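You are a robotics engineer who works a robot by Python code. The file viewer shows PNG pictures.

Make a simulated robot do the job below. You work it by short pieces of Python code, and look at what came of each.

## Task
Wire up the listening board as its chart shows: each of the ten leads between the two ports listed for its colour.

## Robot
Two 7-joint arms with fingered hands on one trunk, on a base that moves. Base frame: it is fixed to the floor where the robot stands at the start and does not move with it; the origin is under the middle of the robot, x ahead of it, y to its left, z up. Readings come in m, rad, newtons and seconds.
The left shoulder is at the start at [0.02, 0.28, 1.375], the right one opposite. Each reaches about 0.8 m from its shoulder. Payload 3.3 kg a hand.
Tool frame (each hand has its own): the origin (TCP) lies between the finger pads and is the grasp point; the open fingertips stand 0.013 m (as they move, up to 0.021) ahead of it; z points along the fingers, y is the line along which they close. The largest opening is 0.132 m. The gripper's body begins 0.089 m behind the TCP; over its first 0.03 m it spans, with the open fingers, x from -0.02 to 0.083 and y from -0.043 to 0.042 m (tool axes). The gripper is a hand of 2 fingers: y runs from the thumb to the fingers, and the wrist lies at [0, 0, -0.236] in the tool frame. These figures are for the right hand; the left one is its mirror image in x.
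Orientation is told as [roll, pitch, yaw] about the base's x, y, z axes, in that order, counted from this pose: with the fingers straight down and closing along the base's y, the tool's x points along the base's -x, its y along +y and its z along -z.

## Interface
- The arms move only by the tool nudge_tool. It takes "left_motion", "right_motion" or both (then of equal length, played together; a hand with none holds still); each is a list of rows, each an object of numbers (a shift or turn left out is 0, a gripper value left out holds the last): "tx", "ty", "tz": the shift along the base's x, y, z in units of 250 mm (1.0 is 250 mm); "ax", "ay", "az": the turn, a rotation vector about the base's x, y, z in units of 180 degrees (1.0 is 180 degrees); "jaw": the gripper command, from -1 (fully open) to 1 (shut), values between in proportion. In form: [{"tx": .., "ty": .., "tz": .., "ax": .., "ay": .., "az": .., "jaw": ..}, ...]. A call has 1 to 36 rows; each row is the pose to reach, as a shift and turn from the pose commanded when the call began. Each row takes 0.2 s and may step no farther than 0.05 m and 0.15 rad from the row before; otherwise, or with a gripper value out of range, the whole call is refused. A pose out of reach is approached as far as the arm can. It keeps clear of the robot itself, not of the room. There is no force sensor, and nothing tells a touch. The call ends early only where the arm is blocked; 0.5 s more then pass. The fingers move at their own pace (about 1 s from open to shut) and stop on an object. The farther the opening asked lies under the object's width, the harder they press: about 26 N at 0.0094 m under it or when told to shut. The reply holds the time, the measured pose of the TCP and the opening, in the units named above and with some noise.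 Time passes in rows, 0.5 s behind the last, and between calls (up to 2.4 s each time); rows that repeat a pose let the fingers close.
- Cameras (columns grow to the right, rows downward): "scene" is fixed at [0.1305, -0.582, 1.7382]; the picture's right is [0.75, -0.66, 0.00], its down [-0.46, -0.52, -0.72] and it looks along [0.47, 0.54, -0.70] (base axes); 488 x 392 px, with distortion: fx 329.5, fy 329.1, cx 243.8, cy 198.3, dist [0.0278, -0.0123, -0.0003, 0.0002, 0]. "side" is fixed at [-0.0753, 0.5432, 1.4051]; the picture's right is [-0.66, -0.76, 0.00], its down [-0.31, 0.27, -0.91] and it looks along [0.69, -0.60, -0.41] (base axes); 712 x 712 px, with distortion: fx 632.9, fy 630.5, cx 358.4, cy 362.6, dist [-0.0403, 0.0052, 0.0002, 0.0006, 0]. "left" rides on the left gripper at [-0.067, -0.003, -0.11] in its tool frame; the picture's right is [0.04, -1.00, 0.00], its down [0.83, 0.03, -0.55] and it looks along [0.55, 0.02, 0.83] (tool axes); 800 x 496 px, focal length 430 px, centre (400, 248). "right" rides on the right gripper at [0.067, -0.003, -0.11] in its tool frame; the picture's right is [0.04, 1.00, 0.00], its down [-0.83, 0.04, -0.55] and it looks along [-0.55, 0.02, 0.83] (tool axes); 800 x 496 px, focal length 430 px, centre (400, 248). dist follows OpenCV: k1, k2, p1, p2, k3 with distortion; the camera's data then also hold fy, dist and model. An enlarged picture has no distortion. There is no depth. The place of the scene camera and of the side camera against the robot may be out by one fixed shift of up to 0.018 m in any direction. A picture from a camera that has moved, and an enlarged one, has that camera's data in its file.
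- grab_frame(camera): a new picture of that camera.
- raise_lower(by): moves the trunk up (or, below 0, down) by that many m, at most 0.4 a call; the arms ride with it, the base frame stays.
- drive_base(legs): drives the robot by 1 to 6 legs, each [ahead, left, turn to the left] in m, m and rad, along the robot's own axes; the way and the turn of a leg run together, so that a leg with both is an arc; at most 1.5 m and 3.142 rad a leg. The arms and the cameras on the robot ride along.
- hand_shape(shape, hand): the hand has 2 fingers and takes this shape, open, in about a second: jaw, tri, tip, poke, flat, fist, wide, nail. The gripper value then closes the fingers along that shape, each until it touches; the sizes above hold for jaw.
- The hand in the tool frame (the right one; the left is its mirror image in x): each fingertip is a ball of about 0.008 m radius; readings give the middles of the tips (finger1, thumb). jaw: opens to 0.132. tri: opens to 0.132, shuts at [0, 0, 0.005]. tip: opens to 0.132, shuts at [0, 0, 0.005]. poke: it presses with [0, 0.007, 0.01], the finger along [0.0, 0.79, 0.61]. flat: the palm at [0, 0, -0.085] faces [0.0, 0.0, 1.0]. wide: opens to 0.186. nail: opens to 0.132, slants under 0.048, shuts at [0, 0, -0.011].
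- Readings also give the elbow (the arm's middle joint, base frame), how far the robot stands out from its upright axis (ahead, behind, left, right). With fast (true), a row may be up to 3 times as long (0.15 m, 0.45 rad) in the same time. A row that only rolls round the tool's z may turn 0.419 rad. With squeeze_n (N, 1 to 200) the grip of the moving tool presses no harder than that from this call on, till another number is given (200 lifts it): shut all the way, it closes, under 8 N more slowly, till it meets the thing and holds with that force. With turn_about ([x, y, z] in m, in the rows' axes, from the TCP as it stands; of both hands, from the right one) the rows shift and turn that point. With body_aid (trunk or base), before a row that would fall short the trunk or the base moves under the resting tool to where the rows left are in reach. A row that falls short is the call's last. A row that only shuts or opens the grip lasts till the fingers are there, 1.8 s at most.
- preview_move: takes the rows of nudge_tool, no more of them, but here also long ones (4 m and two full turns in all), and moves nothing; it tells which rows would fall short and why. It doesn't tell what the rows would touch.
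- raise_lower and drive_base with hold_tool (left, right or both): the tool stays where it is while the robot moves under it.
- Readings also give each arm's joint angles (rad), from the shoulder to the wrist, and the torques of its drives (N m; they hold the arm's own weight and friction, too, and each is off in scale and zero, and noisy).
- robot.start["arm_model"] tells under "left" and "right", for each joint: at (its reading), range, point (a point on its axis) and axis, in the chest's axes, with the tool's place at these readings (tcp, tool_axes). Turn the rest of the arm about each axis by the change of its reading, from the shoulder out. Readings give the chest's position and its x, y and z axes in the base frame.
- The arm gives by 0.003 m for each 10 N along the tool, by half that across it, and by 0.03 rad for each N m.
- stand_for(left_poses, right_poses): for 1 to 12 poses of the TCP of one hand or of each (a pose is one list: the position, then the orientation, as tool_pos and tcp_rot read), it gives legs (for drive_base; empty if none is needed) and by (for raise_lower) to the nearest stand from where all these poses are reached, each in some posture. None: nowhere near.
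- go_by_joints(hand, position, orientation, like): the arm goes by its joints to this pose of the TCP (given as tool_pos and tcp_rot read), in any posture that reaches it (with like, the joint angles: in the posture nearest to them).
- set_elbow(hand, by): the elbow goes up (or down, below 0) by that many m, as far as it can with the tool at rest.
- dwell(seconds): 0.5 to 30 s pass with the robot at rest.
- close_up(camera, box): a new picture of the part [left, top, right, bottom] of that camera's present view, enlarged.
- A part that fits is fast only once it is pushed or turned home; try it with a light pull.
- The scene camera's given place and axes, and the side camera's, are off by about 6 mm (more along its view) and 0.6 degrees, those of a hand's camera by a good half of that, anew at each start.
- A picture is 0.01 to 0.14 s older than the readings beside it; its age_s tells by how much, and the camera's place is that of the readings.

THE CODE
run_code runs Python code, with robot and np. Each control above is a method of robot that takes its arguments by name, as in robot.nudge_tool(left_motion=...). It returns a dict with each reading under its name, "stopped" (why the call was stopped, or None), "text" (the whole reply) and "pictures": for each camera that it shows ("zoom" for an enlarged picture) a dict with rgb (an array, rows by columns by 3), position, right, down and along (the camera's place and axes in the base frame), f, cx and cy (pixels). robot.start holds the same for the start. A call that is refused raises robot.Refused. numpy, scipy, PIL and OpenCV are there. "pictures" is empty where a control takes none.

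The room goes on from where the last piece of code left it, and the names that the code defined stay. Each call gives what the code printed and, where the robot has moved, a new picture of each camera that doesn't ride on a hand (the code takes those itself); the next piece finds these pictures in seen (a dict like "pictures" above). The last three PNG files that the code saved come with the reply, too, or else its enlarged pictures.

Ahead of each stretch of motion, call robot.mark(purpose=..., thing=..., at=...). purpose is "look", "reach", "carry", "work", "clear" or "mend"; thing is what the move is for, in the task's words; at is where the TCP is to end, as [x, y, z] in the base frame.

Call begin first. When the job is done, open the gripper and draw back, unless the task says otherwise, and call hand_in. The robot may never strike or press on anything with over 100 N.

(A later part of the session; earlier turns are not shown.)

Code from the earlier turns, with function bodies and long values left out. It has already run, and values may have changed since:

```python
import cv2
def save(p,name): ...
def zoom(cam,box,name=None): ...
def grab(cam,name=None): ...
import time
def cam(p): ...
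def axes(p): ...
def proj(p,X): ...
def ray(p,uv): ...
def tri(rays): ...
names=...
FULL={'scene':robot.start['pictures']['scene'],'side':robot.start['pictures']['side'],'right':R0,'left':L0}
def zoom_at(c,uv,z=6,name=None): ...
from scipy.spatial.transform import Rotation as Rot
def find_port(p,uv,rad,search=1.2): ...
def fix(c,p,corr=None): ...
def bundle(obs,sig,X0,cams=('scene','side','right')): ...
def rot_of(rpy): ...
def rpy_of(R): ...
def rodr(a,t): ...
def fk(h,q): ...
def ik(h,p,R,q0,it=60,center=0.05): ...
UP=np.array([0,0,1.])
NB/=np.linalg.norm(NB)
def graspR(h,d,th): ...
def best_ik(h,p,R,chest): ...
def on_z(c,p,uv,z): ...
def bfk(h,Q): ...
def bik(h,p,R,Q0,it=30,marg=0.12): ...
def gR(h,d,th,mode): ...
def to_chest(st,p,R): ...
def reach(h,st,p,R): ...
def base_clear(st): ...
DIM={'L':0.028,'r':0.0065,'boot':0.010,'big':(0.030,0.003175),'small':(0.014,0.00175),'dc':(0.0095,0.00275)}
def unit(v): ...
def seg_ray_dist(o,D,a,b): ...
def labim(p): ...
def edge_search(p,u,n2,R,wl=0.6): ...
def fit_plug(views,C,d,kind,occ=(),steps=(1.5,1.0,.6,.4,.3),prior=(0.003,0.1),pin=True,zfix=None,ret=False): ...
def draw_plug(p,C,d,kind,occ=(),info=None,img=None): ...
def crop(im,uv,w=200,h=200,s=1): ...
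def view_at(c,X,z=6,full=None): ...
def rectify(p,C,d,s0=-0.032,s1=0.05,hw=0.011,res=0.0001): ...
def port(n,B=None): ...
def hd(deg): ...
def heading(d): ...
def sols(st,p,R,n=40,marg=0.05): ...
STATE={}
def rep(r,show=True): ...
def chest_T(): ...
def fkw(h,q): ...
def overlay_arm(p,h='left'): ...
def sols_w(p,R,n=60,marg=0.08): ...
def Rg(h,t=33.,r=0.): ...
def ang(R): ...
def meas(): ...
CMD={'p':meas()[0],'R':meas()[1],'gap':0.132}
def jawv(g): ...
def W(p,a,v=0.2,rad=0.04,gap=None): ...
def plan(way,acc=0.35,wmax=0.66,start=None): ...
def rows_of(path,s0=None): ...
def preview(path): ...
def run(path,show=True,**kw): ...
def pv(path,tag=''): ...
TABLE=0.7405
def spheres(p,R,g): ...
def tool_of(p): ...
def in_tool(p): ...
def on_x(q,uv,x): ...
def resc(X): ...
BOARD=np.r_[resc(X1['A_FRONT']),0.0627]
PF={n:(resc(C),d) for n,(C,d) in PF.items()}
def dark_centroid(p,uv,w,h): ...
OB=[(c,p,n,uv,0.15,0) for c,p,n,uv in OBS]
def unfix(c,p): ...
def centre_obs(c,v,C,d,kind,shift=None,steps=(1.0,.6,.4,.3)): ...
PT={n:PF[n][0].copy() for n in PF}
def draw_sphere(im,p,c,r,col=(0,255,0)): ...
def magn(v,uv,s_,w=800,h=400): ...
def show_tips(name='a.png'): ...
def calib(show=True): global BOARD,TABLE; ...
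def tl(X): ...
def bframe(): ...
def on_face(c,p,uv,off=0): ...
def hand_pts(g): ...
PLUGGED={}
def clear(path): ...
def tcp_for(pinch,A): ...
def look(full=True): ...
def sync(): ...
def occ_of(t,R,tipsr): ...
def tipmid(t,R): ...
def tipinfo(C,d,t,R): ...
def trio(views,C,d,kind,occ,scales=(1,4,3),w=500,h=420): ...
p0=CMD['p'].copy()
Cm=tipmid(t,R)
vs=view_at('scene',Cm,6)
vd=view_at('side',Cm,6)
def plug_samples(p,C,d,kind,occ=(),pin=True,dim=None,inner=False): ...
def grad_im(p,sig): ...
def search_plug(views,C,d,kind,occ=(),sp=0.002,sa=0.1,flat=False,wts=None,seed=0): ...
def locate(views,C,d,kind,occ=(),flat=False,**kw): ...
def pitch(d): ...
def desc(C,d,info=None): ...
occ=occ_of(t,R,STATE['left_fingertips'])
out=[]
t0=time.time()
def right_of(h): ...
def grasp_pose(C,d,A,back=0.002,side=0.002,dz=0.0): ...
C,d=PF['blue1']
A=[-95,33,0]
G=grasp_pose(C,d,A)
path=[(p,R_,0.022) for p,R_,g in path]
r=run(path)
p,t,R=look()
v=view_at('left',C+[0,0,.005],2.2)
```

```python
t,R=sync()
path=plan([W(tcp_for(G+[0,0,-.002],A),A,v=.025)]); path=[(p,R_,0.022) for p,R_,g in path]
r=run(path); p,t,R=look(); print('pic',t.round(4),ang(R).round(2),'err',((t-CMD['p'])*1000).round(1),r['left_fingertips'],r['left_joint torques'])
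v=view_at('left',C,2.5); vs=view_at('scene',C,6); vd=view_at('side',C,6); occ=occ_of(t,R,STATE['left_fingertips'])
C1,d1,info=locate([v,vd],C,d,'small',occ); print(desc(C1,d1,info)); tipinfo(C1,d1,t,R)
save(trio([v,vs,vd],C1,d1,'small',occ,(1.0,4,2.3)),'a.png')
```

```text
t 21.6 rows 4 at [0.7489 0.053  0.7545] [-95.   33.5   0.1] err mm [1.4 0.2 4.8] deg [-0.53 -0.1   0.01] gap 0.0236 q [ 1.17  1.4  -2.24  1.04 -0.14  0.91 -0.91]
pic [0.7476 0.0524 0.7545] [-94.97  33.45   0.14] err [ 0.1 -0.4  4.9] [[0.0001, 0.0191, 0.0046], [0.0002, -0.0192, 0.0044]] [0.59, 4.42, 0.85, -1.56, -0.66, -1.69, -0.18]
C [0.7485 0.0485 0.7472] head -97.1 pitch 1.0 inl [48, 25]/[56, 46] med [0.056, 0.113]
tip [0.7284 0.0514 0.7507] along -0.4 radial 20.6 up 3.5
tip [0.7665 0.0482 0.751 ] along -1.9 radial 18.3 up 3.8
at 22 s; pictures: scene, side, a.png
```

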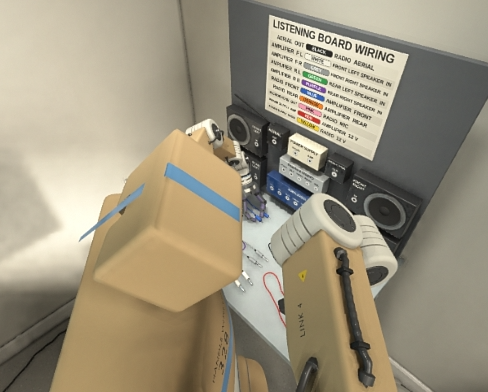

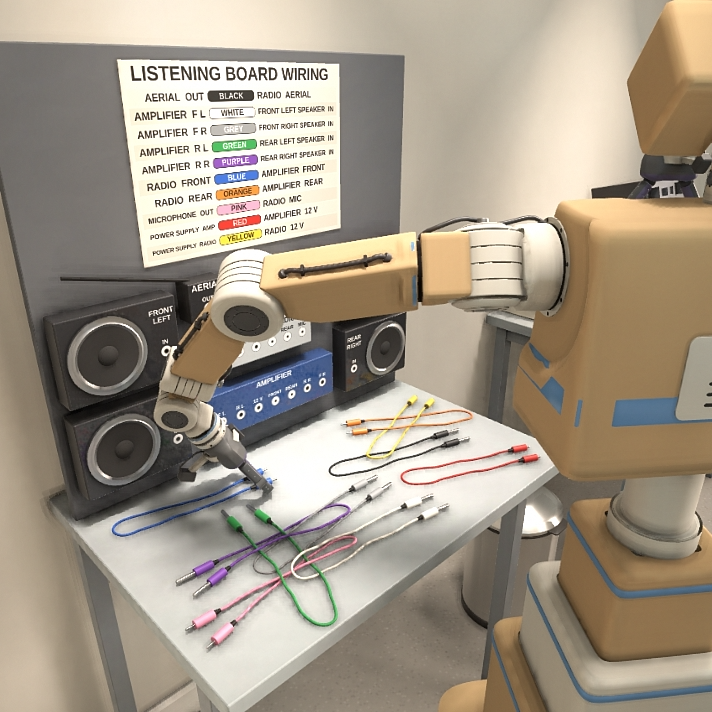

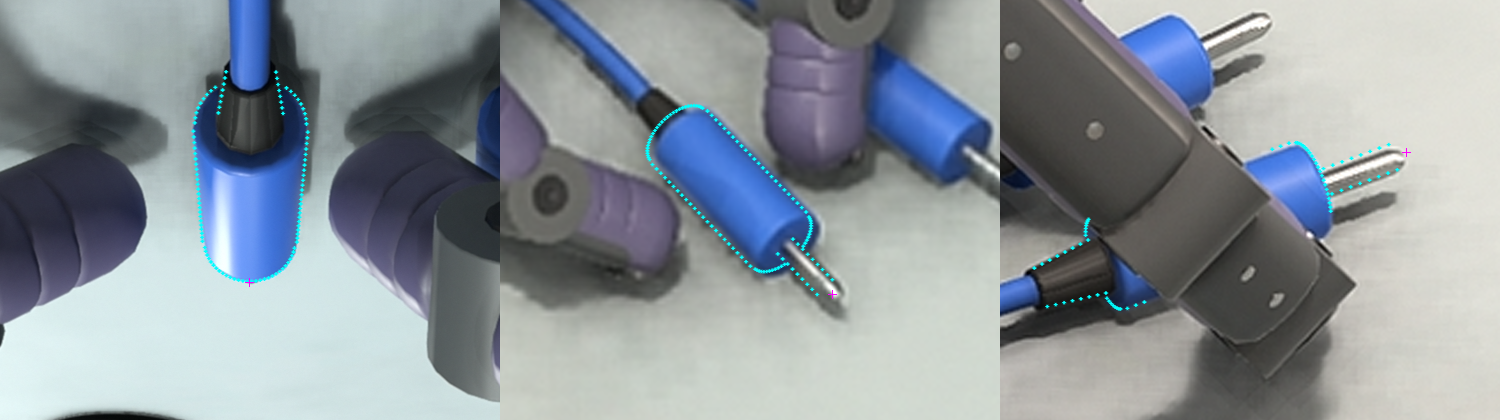

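```python
p0=CMD['p']+[0,0,.003]
r=run([(p0,CMD['R'],0.022),(p0,CMD['R'],0.0),(p0,CMD['R'],0.0)],squeeze_n=5); p,t,R=look(); print('pic',t.round(4),ang(R).round(2),'err',((t-CMD['p'])*1000).round(1),r['left_fingertips'],r['left_joint torques'])
def inhand(C,d,kind,cams=('left','scene','side'),use=(0,1,2),name='a.png',**kw):
    p,t,R=look(); occ=occ_of(t,R,STATE['left_fingertips']); vw=[view_at(c,C+0.005*d,2.5 if c=='left' else 6) for c in cams]
    C1,d1,info=locate([vw[i] for i in use],C,d,kind,occ,**kw); print(desc(C1,d1,info)); tipinfo(C1,d1,t,R)
    save(trio(vw,C1,d1,kind,occ,[{'left':1.1,'scene':4,'side':2.3,'right':3}[c] for c in cams]),name); return C1,d1,t,R
C1,d1,t,R=inhand(tipmid(t,R)+[0,-.002,-.004],hd(-96),'small')
```

```text
t 22.6 rows 3 at [0.7511 0.0535 0.7549] [-94.9  33.4   0.6] err mm [3.6 0.7 2.2] deg [-0.46 -0.58  0.09] gap 0.0049 q [ 1.19  1.42 -2.25  1.06 -0.16  0.89 -0.93]
pic [0.7508 0.0525 0.7548] [-94.91  33.39   0.58] err [ 3.2 -0.3  2.1] [[0.0, 0.0131, 0.0059], [-0.0006, -0.0118, 0.0057]] [0.35, 4.98, 0.14, -0.05, -1.22, -0.1, -0.06]
C [0.7496 0.0478 0.7461] head -97.2 pitch 0.7 inl [44, 46, 33]/[45, 79, 61] med [0.046, 0.101, 0.11]
tip [0.7375 0.0504 0.7497] along -1.0 radial 12.9 up 3.7
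tip [0.7623 0.0489 0.7498] along -2.6 radial 13.1 up 3.8
at 23 s; pictures: scene, side, a.png
```

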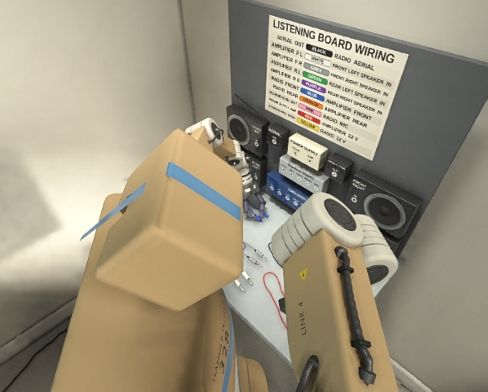

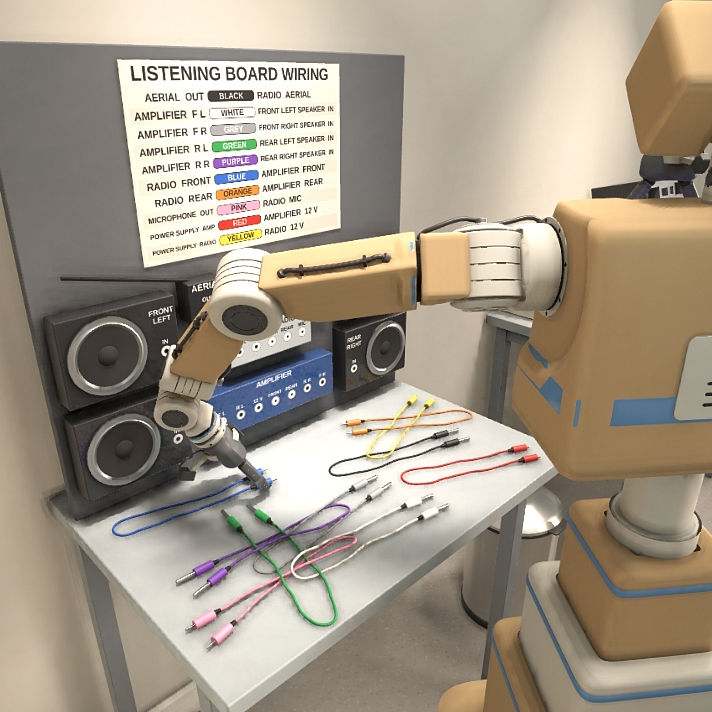

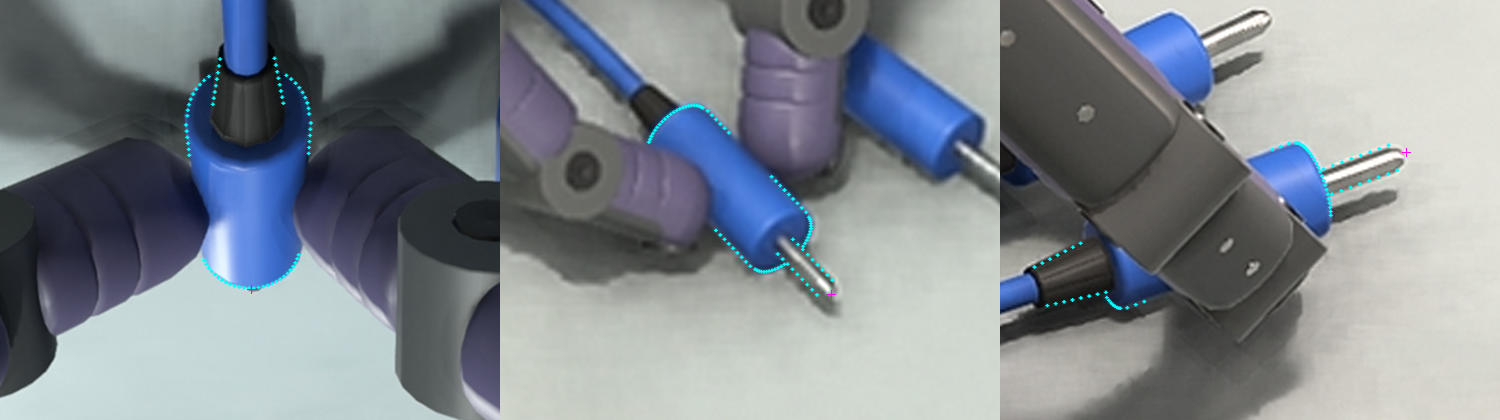

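```python
robot.mark(purpose='carry',thing='blue lead',at=list(port('A_FRONT')-0.02*NB))
Cl,dl=(C1-t)@R,d1@R
A=ang(CMD['R']); p0=CMD['p'].copy()
path=plan([W(p0+[0,0,.026],A,v=.035)]); 
r=run(path); p,t,R=look(); print('pic',t.round(4),ang(R).round(2),'err',((t-CMD['p'])*1000).round(1),r['left_fingertips'],r['left_joint torques'])
C1,d1,t,R=inhand(t+R@Cl,R@dl,'small'); print(Cl,(C1-t)@R)
```

```text
t 23.9 rows 4 at [0.7478 0.0534 0.7803] [-94.9  33.2   0.1] err mm [0.3 0.6 1.6] deg [-0.18 -0.08  0.15] gap 0.0066 q [ 1.39  1.49 -2.27  1.14 -0.44  0.86 -1.09]
pic [0.748  0.0533 0.7793] [-9.486e+01  3.319e+01  9.000e-02] err [0.5 0.5 0.6] [[0.0002, 0.0133, 0.005], [-0.0008, -0.0122, 0.005]] [3.9, 3.82, 3.77, -2.14, 0.17, 0.4, -0.13]
C [0.7464 0.0488 0.77  ] head -97.6 pitch 2.6 inl [20, 29, 23]/[22, 72, 41] med [0.029, 0.175, 0.102]
tip [0.7346 0.0516 0.7752] along -0.9 radial 13.2 up 5.2
tip [0.76   0.0502 0.7746] along -3.0 radial 14.1 up 4.8
[-0.00084654  0.00086965  0.00990273] [-0.0011641   0.00122945  0.01029453]
at 24 s; pictures: scene, side, a.png
```

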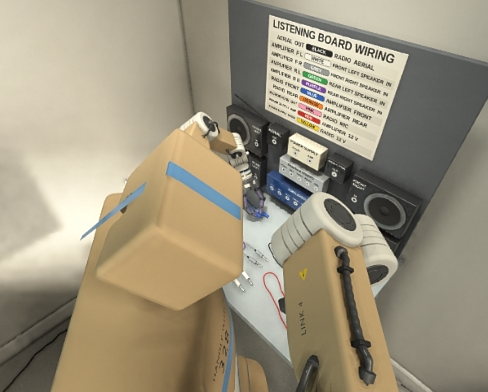

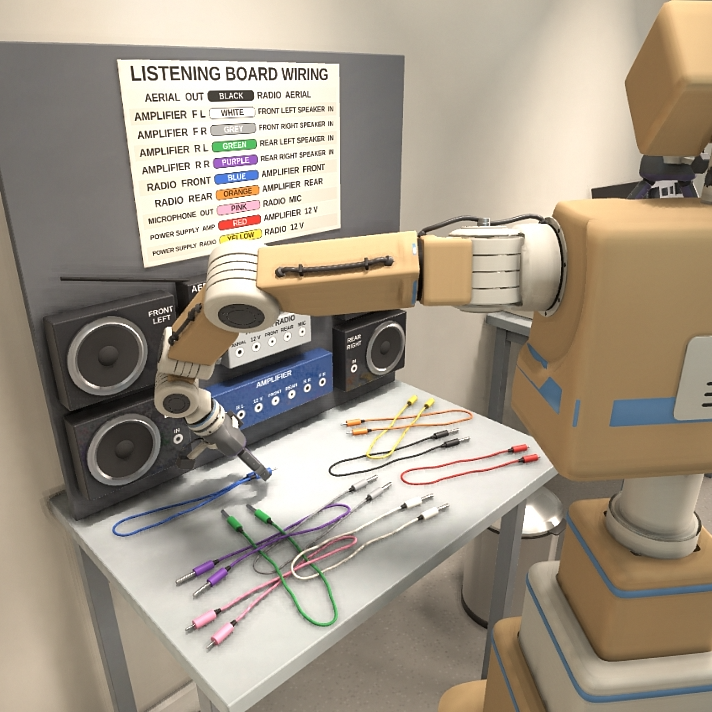

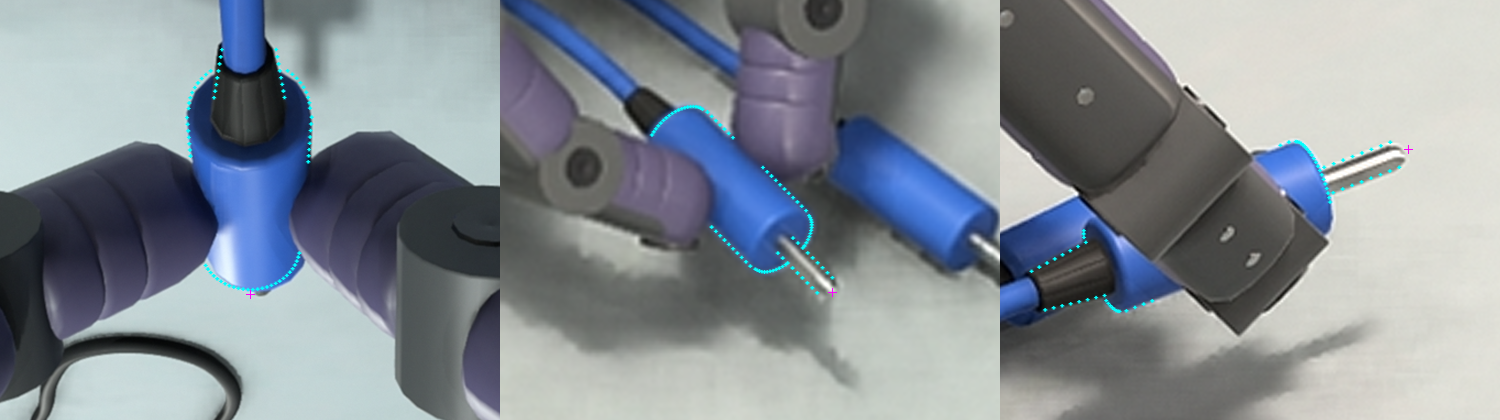

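```python
bx=[320,140,480,270]
a1=zoom('left',bx); r=rep(robot.dwell(seconds=2.0)); print(r['left_fingertips']); a2=zoom('left',bx)
print(tool_of(a1)[0],tool_of(a2)[0])
save(np.hstack([a1['rgb'][:,150:650],a2['rgb'][:,150:650],np.clip(128+2*(a2['rgb'].astype(int)-a1['rgb']),0,255)[:,150:650]]),'a.png')
```

```text
t 26.1 stop None L [0.7478, 0.0535, 0.7802] [0.0, 0.579, 1.483] gap 0.0066 q [1.393, 1.491, -2.274, 1.136, -0.435, 0.857, -1.087]
[[0.0002, 0.0133, 0.005], [-0.0008, -0.0122, 0.005]]
[0.74804598 0.05332161 0.77924607] [0.74801021 0.05332589 0.77914526]
at 26 s; pictures: scene, side, a.png
```

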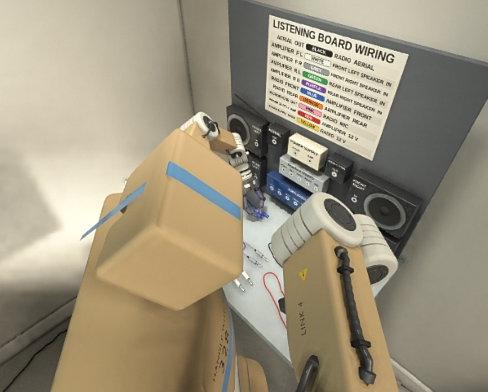

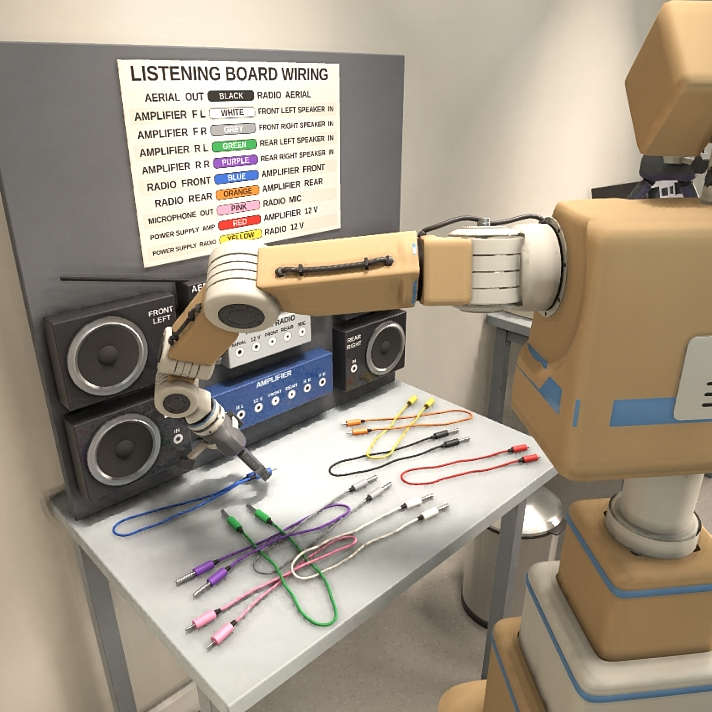

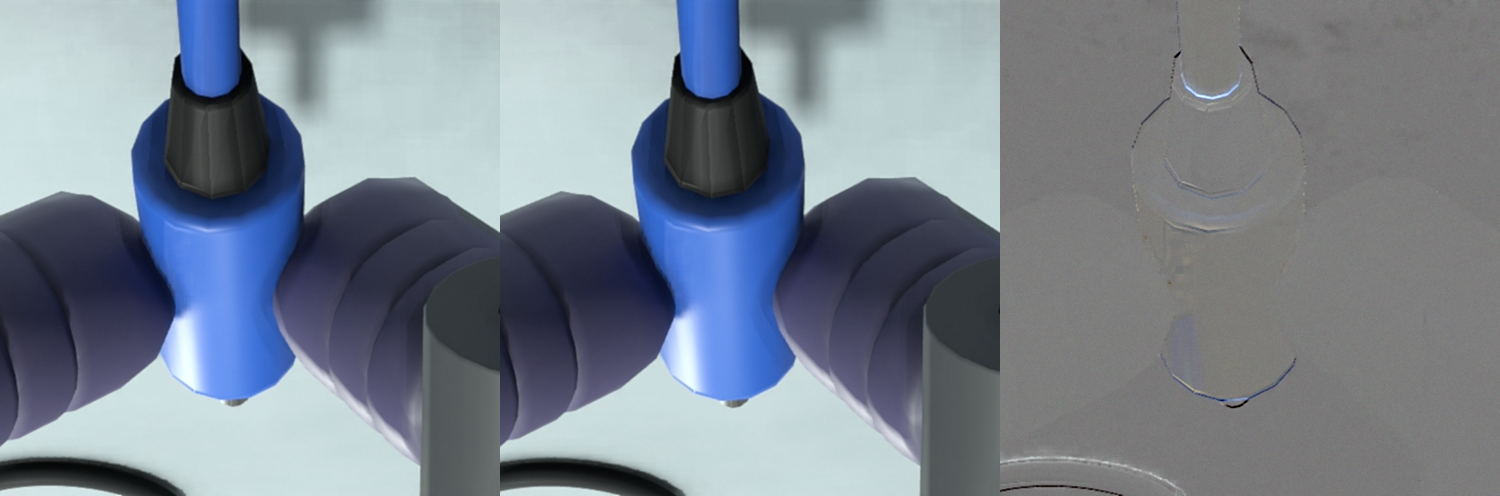

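```python
def align(a,b):
    v=np.cross(a,b); s=np.linalg.norm(v); return Rot.from_rotvec(v/max(s,1e-12)*np.arctan2(s,a@b)).as_matrix()
def ins_pose(n,kind,Cl,dl,gapmm,roll=0.,R0_=None,off=(0,0)):
    b,M=bframe(); Rn=Rg(np.degrees(BOARD[3]),33,roll) if R0_ is None else R0_; Rn=align(Rn@dl,M[0])@Rn
    Ct=port(n)-(gapmm/1000+DIM[kind][0]+.015)*M[0]+(off[0]*M[1]+off[1]*M[2])/1000; return Ct-Rn@Cl,Rn
p,t,R=look(); Cl,dl=(C1-t)@R,unit(d1@R); CMD.update(p=t.copy(),R=R.copy())
pe,Re=ins_pose('A_FRONT','small',Cl,dl,12); Ae=ang(Re); print(pe,Ae)
A=ang(R)
path=plan([W(t+[-.005,-.02,.035],[-75,33,0],v=.12,rad=.03),W(pe-0.035*NB,[-8,33,0],v=.15,rad=.025),W(pe,Ae,v=.07)],wmax=.6); print(clear(path))
if pv(path):
    r=run(path); p,t,R=look(); print('pic',t.round(4),ang(R).round(2),'err',((t-CMD['p'])*1000).round(1),r['left_fingertips']); save(p,'b.png')
    C1,d1,t,R=inhand(t+R@Cl,R@dl,'small')
```

```text
[ 0.80113817 -0.05179428  0.85169776] [ 6.22504012 30.62144129  0.0560635 ]
{'board': (18.0, 'wrist', 0), 'table': (30.0, 'T0', 0)}
 25 every row is in reach
t 31.5 rows 25 at [ 0.802  -0.0524  0.8516] [ 6.  30.4 -0.1] err mm [ 0.9 -0.6 -0.1] deg [-0.18  0.24 -0.18] gap 0.0001 q [ 1.63  1.37 -1.97  2.04 -1.1  -0.68  1.31]
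pic [ 0.8007 -0.0535  0.8514] [ 6.01 30.31 -0.19] err [-0.5 -1.8 -0.3] [[-0.0001, 0.0074, 0.0049], [0.0006, -0.0042, 0.0052]]
C [ 0.8051 -0.0555  0.843 ] head 1.4 pitch 0.2 inl [0, 11, 1]/[0, 16, 2] med [None, 0.056, 0.384]
tip [ 0.8038 -0.0607  0.8471] along -1.4 radial 6.6 up 4.1
tip [ 0.8034 -0.0491  0.8472] along -1.6 radial 7.7 up 4.2
at 31 s; pictures: scene, side, b.png, a.png
```

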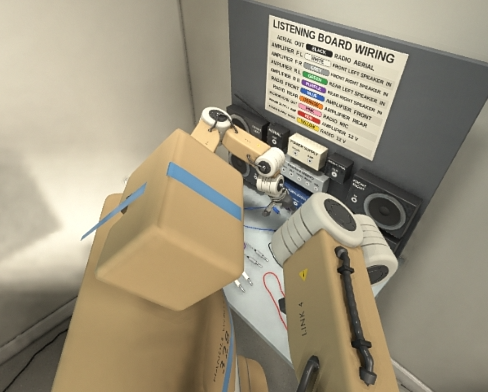

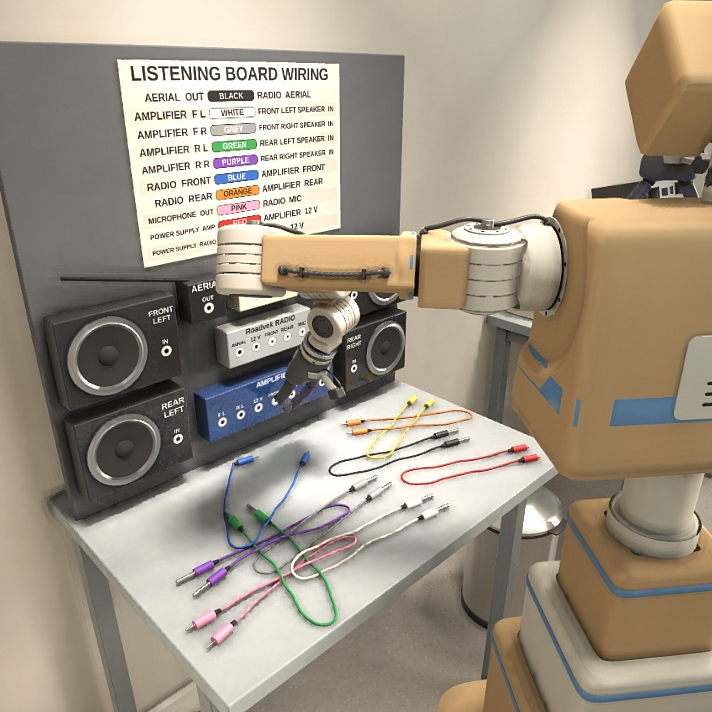

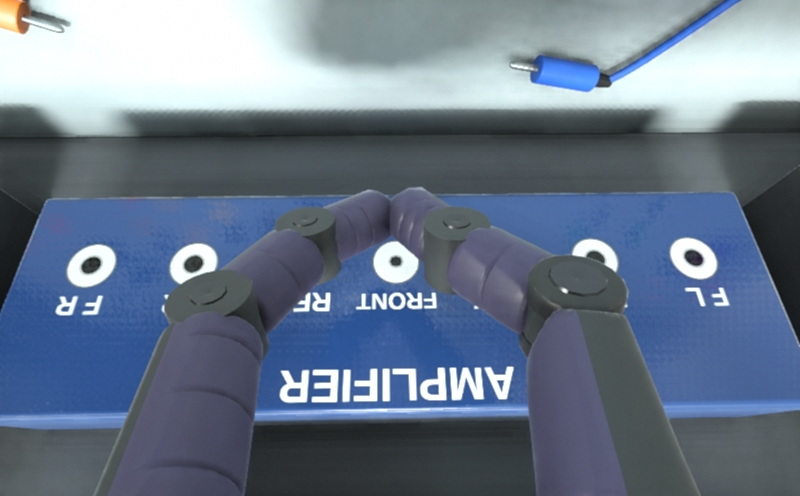

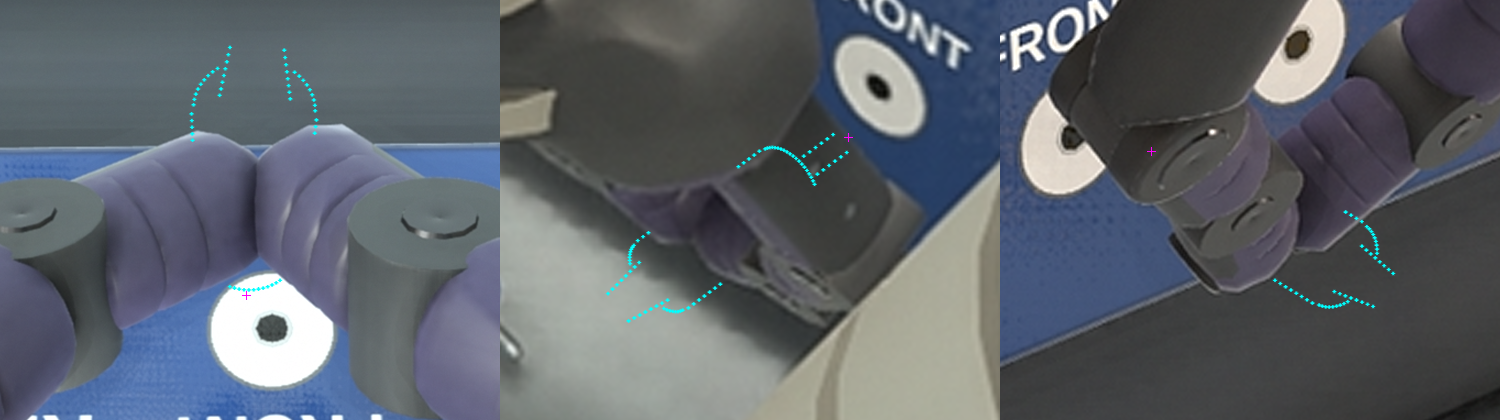

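```python
POSEID=[2]
def port_obs(nlist=None,z=2.0,occ=()):
    """ports seen by the left camera now: list of (raw cam, name, uv)"""
    out=[]; full=fix('left',FULL['left']); done=set(); cand=[]
    for n in (nlist or names):
        if n in PLUGGED: continue
        X=port(n); dep=(X-full['position'])@axes(full)[2]
        if dep<0.05: continue
        u=proj(full,X); rad=0.0095*full['f']/dep
        if not(rad*.6<u[0]<800-rad*.6 and rad*.6<u[1]<496-rad*.6): continue
        D=unit(X-full['position'])[None]
        if any(seg_ray_dist(full['position'],D,a,b)[0][0]<r_+0.001 for a,b,r_ in occ): continue
        cand.append(n)
    for n in cand:
        if n in done: continue
        raw=zoom_at('left',proj(full,port(n)),z); v=fix('left',raw)
        for m in cand:
            if m in done: continue
            u=proj(v,port(m)); rad=0.0095*v['f']/np.linalg.norm(port(m)-v['position'])
            if m!=n and not(rad*1.5<u[0]<800-rad*1.5 and rad*1.5<u[1]<496-rad*1.5): continue
            done.add(m); r=find_port(v,u,rad,0.6)
            if r is not None: out.append((cam(raw),m,r[0]))
    return out
po=port_obs(); POSEID[0]+=1
for c_,n,uv in po: print(n,(proj(fix('left',c_),port(n))-uv).round(1)); OB.append(('left',c_,n,uv,0.4,POSEID[0]))
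robot.mark(purpose='mend',thing='blue lead',at=[0.77,-0.04,0.76])
r=rep(robot.hand_shape(shape='nail',hand='left')); print(r['left_fingertips']); CMD['gap']=0.132
```

```text
A_FL [-0.1  1.5]
A_FRONT [ 2.2 -0.1]
A_RR [ 4.4 -1.8]
A_FR [ 5.6 -2.3]
t 32.4 stop None L [0.8021, -0.0524, 0.8517] [0.002, 0.53, -3.037] gap 0.1318 q [1.627, 1.367, -1.974, 2.04, -1.098, -0.677, 1.306]
[[0.0004, 0.0696, 0.0076], [0.0, -0.0723, 0.0067]]
at 32 s; pictures: scene, side, 241_zoom.png, 242_zoom.png, 243_zoom.png
```

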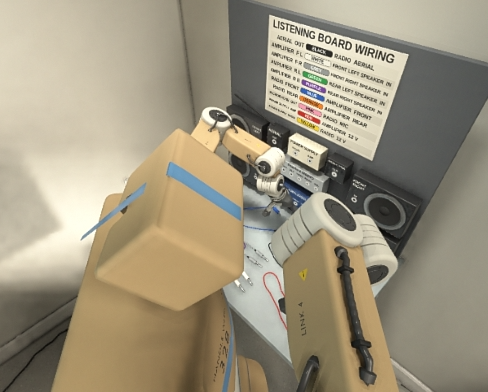

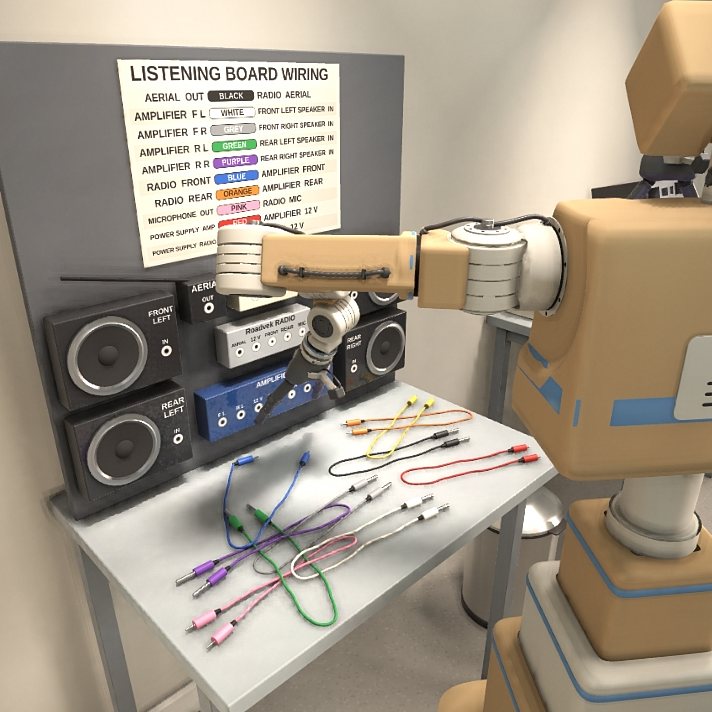

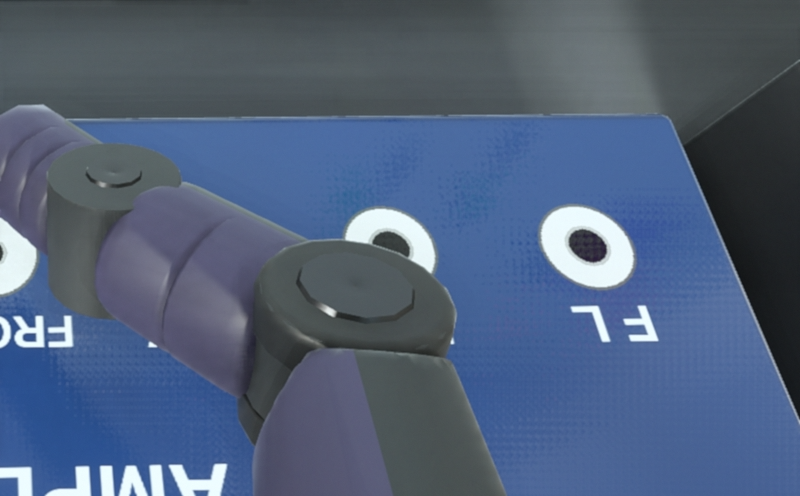

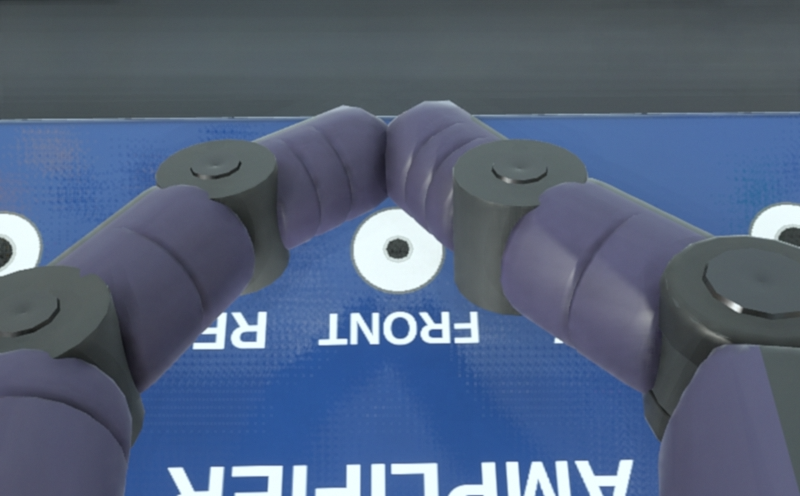

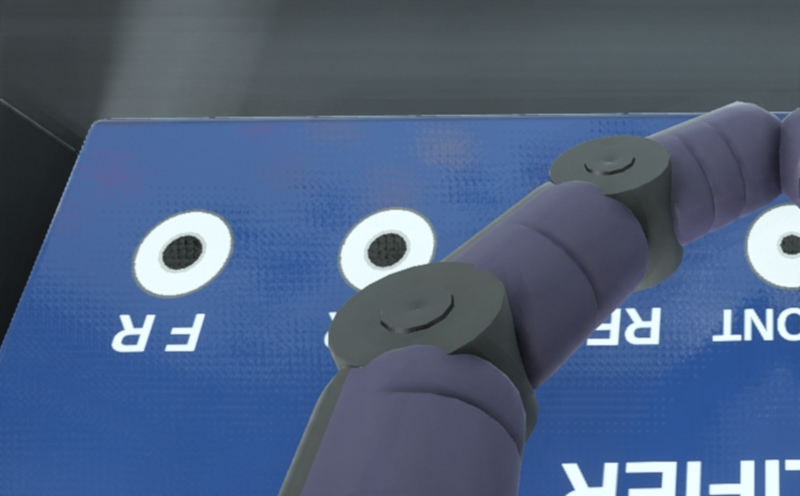

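```python
FULL['side']=seen['side'];FULL['scene']=seen['scene']
v=fix('side',zoom('side',[200,430,350,580])); save(v,'a.png'); Zs=v
p=grab('left','b.png')
```

```text
at 32 s; pictures: a.png, b.png
```

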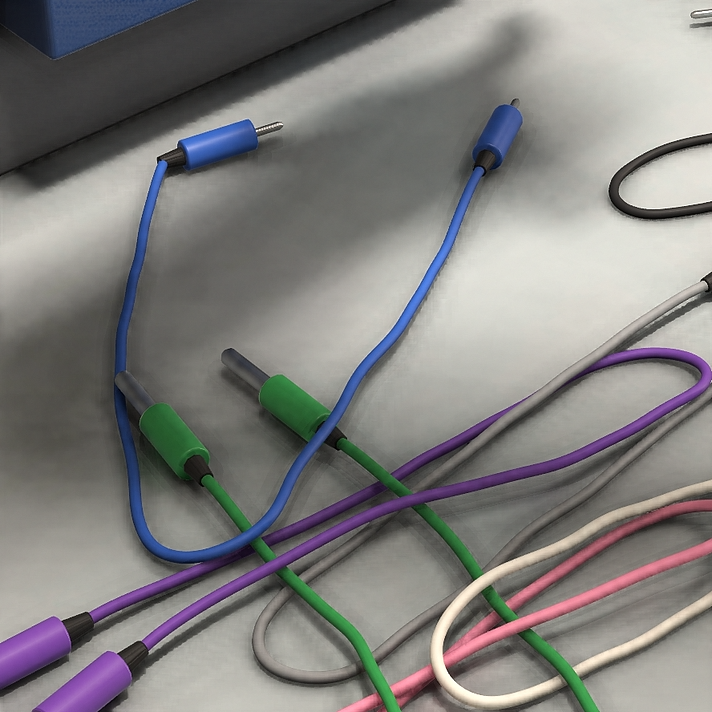

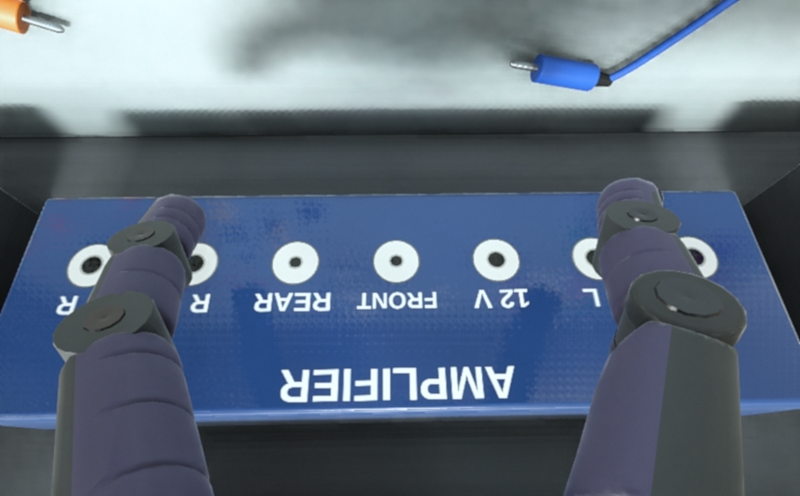

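```python
def table_guess(v,body,tip):
    z=TABLE+.0065; o,d=ray(v,body); C=o+d*(z-o[2])/d[2]; o,d=ray(v,tip); T=o+d*(z-o[2])/d[2]; return C,unit((T-C)*[1,1,0])
out=[]
for n,b_,t_ in(('blue1',(497,138),(517,101)),('blue2',(217,144),(283,125))):
    C,d=table_guess(Zs,b_,t_); vd=view_at('side',C,6); C,d,info=locate([vd],C,d,'small',flat=True); PF[n]=(C,d); print(n,desc(C,d,info),'off face',round((BOARD[:3]-C)@bframe()[1][0],3)); out.append(trio([vd],C,d,'small',(),(2.3,)))
save(np.hstack(out),'a.png')
C,d=PF['blue1']; t,R=sync(); A=[heading(d),0,0]
hov=np.array([C[0],C[1],TABLE+0.013+0.035])-0.002*d
path=plan([W(t-0.03*NB+[0,0,-.01],[-5,22,0],v=.12,rad=.03),W(hov,A,v=.1)]); path=[(p,R_,0.023) for p,R_,g in path]; print(hov,A,clear(path)); pv(path)
```

```text
blue1 C [ 0.7665 -0.057   0.7459] head -53.0 pitch 0.3 inl [77]/[95] med [0.074] off face 0.08
blue2 C [0.8356 0.0327 0.7459] head -98.2 pitch -0.0 inl [62]/[83] med [0.047] off face 0.006
[ 0.76530671 -0.0554103   0.78739151] [np.float64(-53.023193993574026), 0, 0] {'board': (26.3, 'wrist', 18), 'table': (34.7, 'T0', 18)}
 19 every row is in reach
at 32 s; pictures: scene, side, a.png
```

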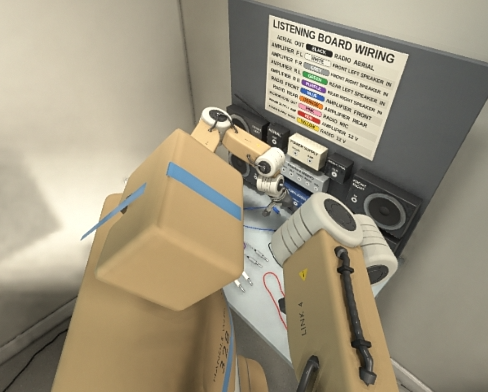

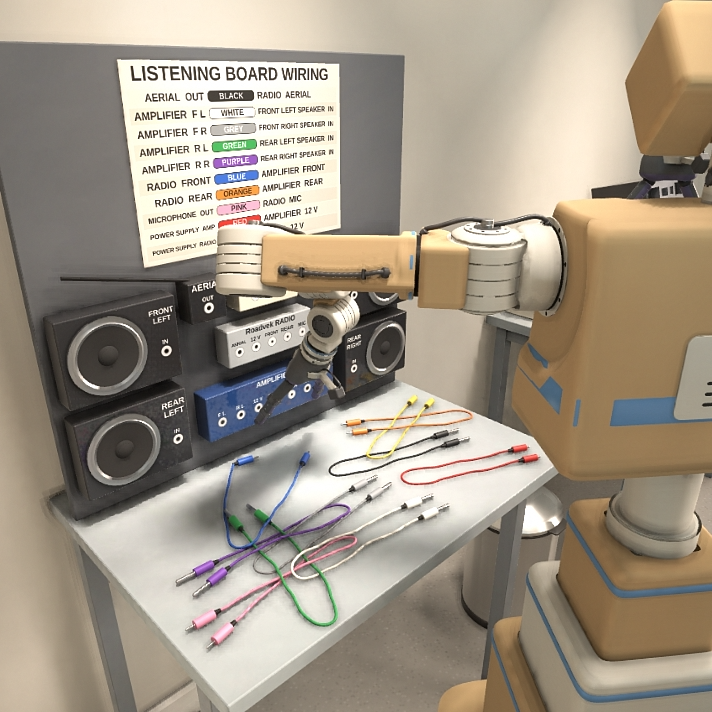

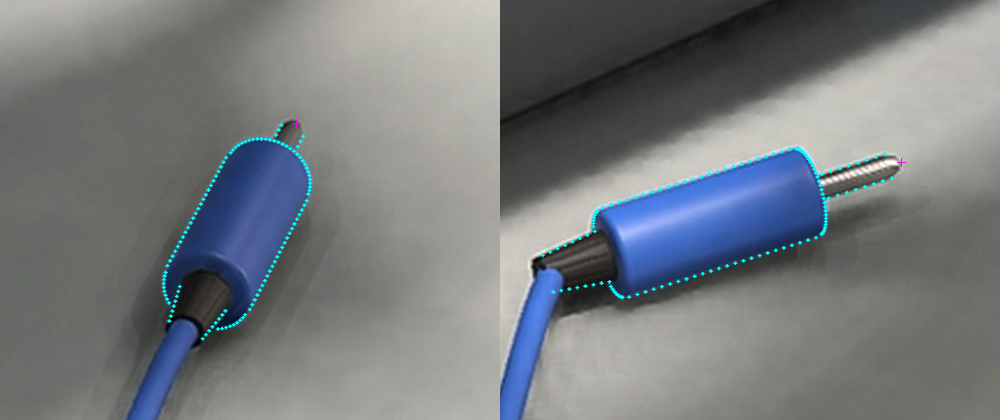

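```python
robot.mark(purpose='mend',thing='blue lead',at=list(hov))
r=run(path); p,t,R=look(); print('pic',t.round(4),ang(R).round(2),'err',((t-CMD['p'])*1000).round(1),r['left_fingertips'])
pT,RT=t,R; tips=[pT+RT@np.array(x) for x in STATE['left_fingertips']]; show_tips('a.png'); save(p,'b.png')
```

```text
t 36.7 rows 19 at [ 0.7669 -0.0534  0.7877] [-53.1  -0.2   0. ] err mm [1.6 2.  0.3] deg [ 0.14  0.1  -0.12] gap 0.0233 q [ 1.59  1.17 -2.07  1.54 -1.07  0.01  0.06]
pic [ 0.7671 -0.0547  0.788 ] [-53.14  -0.15   0.07] err [1.8 0.7 0.6] [[0.0002, 0.0192, -0.0106], [-0.0001, -0.0198, -0.0117]]
at 37 s; pictures: scene, side, a.png, b.png
```

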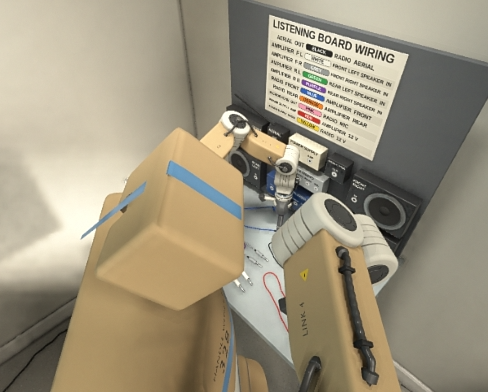

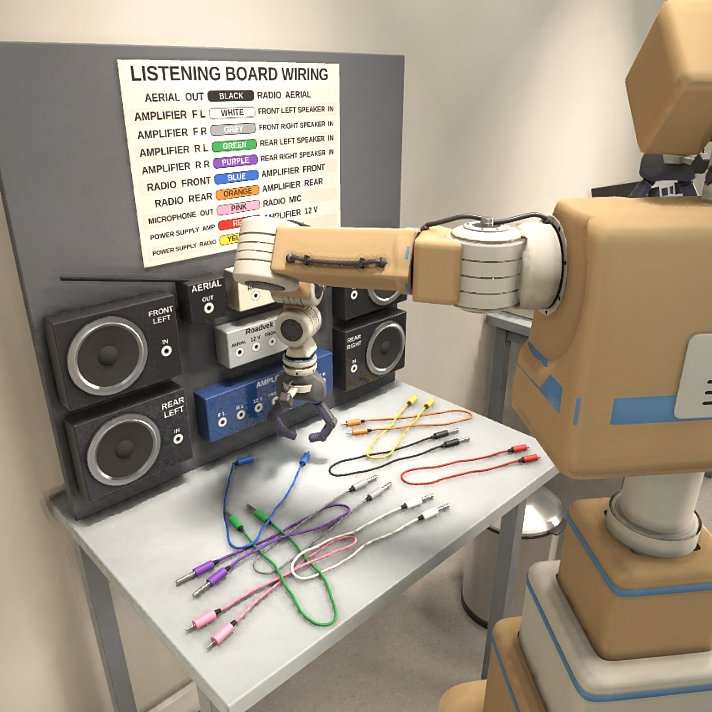

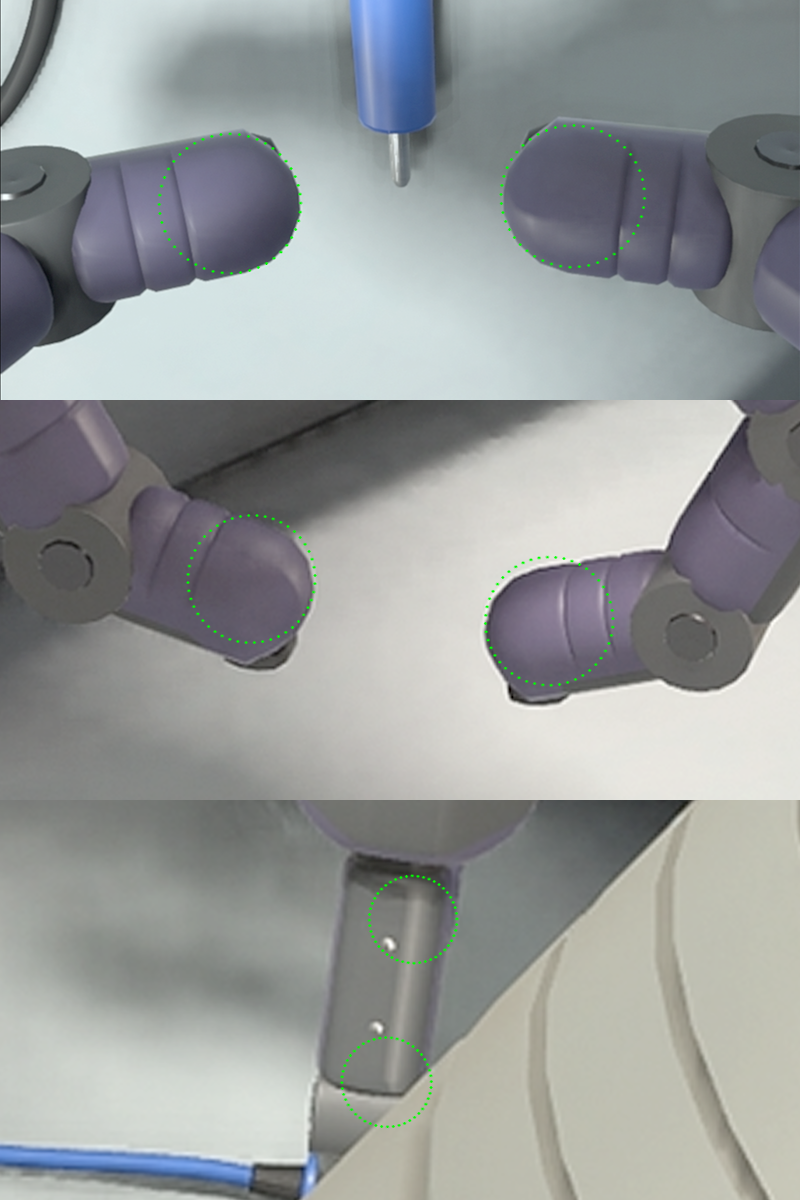

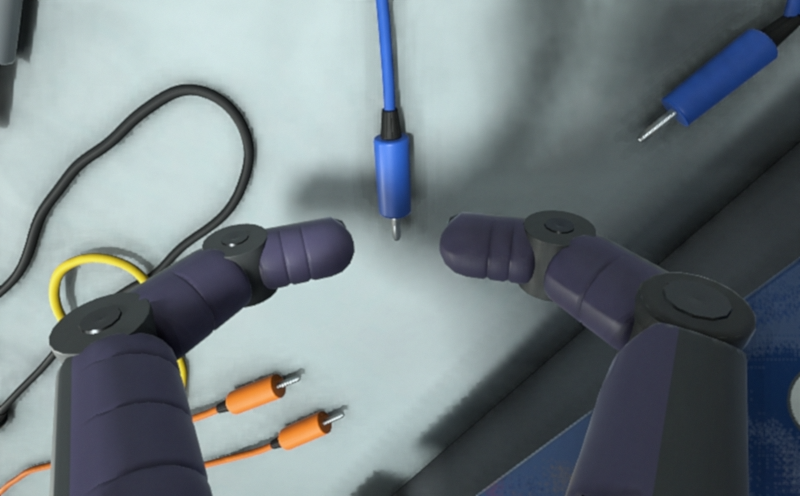

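```python
occ=occ_of(t,R,STATE['left_fingertips']); v=view_at('left',C,2.5); vd=view_at('side',C,6)
for vw in([v],[vd],[v,vd]):
    C1,d1,info=locate(vw,C,d,'small',flat=True); print(desc(C1,d1,info))
C1,d1,info=locate([v],C,d,'small',flat=True); PF['blue1']=(C1,d1); C,d=C1,d1
r=rep(robot.hand_shape(shape='jaw',hand='left')); CMD['gap']=0.132
t,R=sync(); A=[heading(d),0,0]; G=grasp_pose(C,d,A,back=0.001,side=0)
path=plan([W(tcp_for(G+[0,0,.016],A),A,v=.012)]); path=[(p,R_,0.022) for p,R_,g in path]; print(len(path))
r=run(path); p,t,R=look(); print('pic',t.round(4),ang(R).round(2),'err',((t-CMD['p'])*1000).round(1),r['left_fingertips'])
save(view_at('left',C,2.5),'a.png')
```

```text
C [ 0.768  -0.0583  0.7459] head -53.0 pitch 0.0 inl [60]/[65] med [0.025]
C [ 0.7666 -0.057   0.7459] head -53.0 pitch 0.3 inl [57]/[80] med [0.037]
C [ 0.768  -0.0583  0.7458] head -53.0 pitch 0.1 inl [55, 8]/[64, 46] med [0.027, 0.189]
t 37.6 stop None L [0.767, -0.0535, 0.7878] [0.0, -0.001, 2.216] gap 0.1283 q [1.588, 1.173, -2.07, 1.543, -1.068, 0.009, 0.061]
9
t 39.9 rows 9 at [ 0.7652 -0.0575  0.7685] [-53.   -0.1   0. ] err mm [-1.7  0.3 -0. ] deg [ 0.05  0.03 -0.05] gap 0.0243 q [ 1.52  1.14 -2.07  1.5  -1.01  0.    0.06]
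pic [ 0.7658 -0.0584  0.7678] [-5.298e+01 -1.100e-01 -4.000e-02] err [-1.1 -0.6 -0.7] [[0.0002, 0.0147, 0.0038], [-0.0001, -0.022, 0.0051]]
at 40 s; pictures: scene, side, a.png
```

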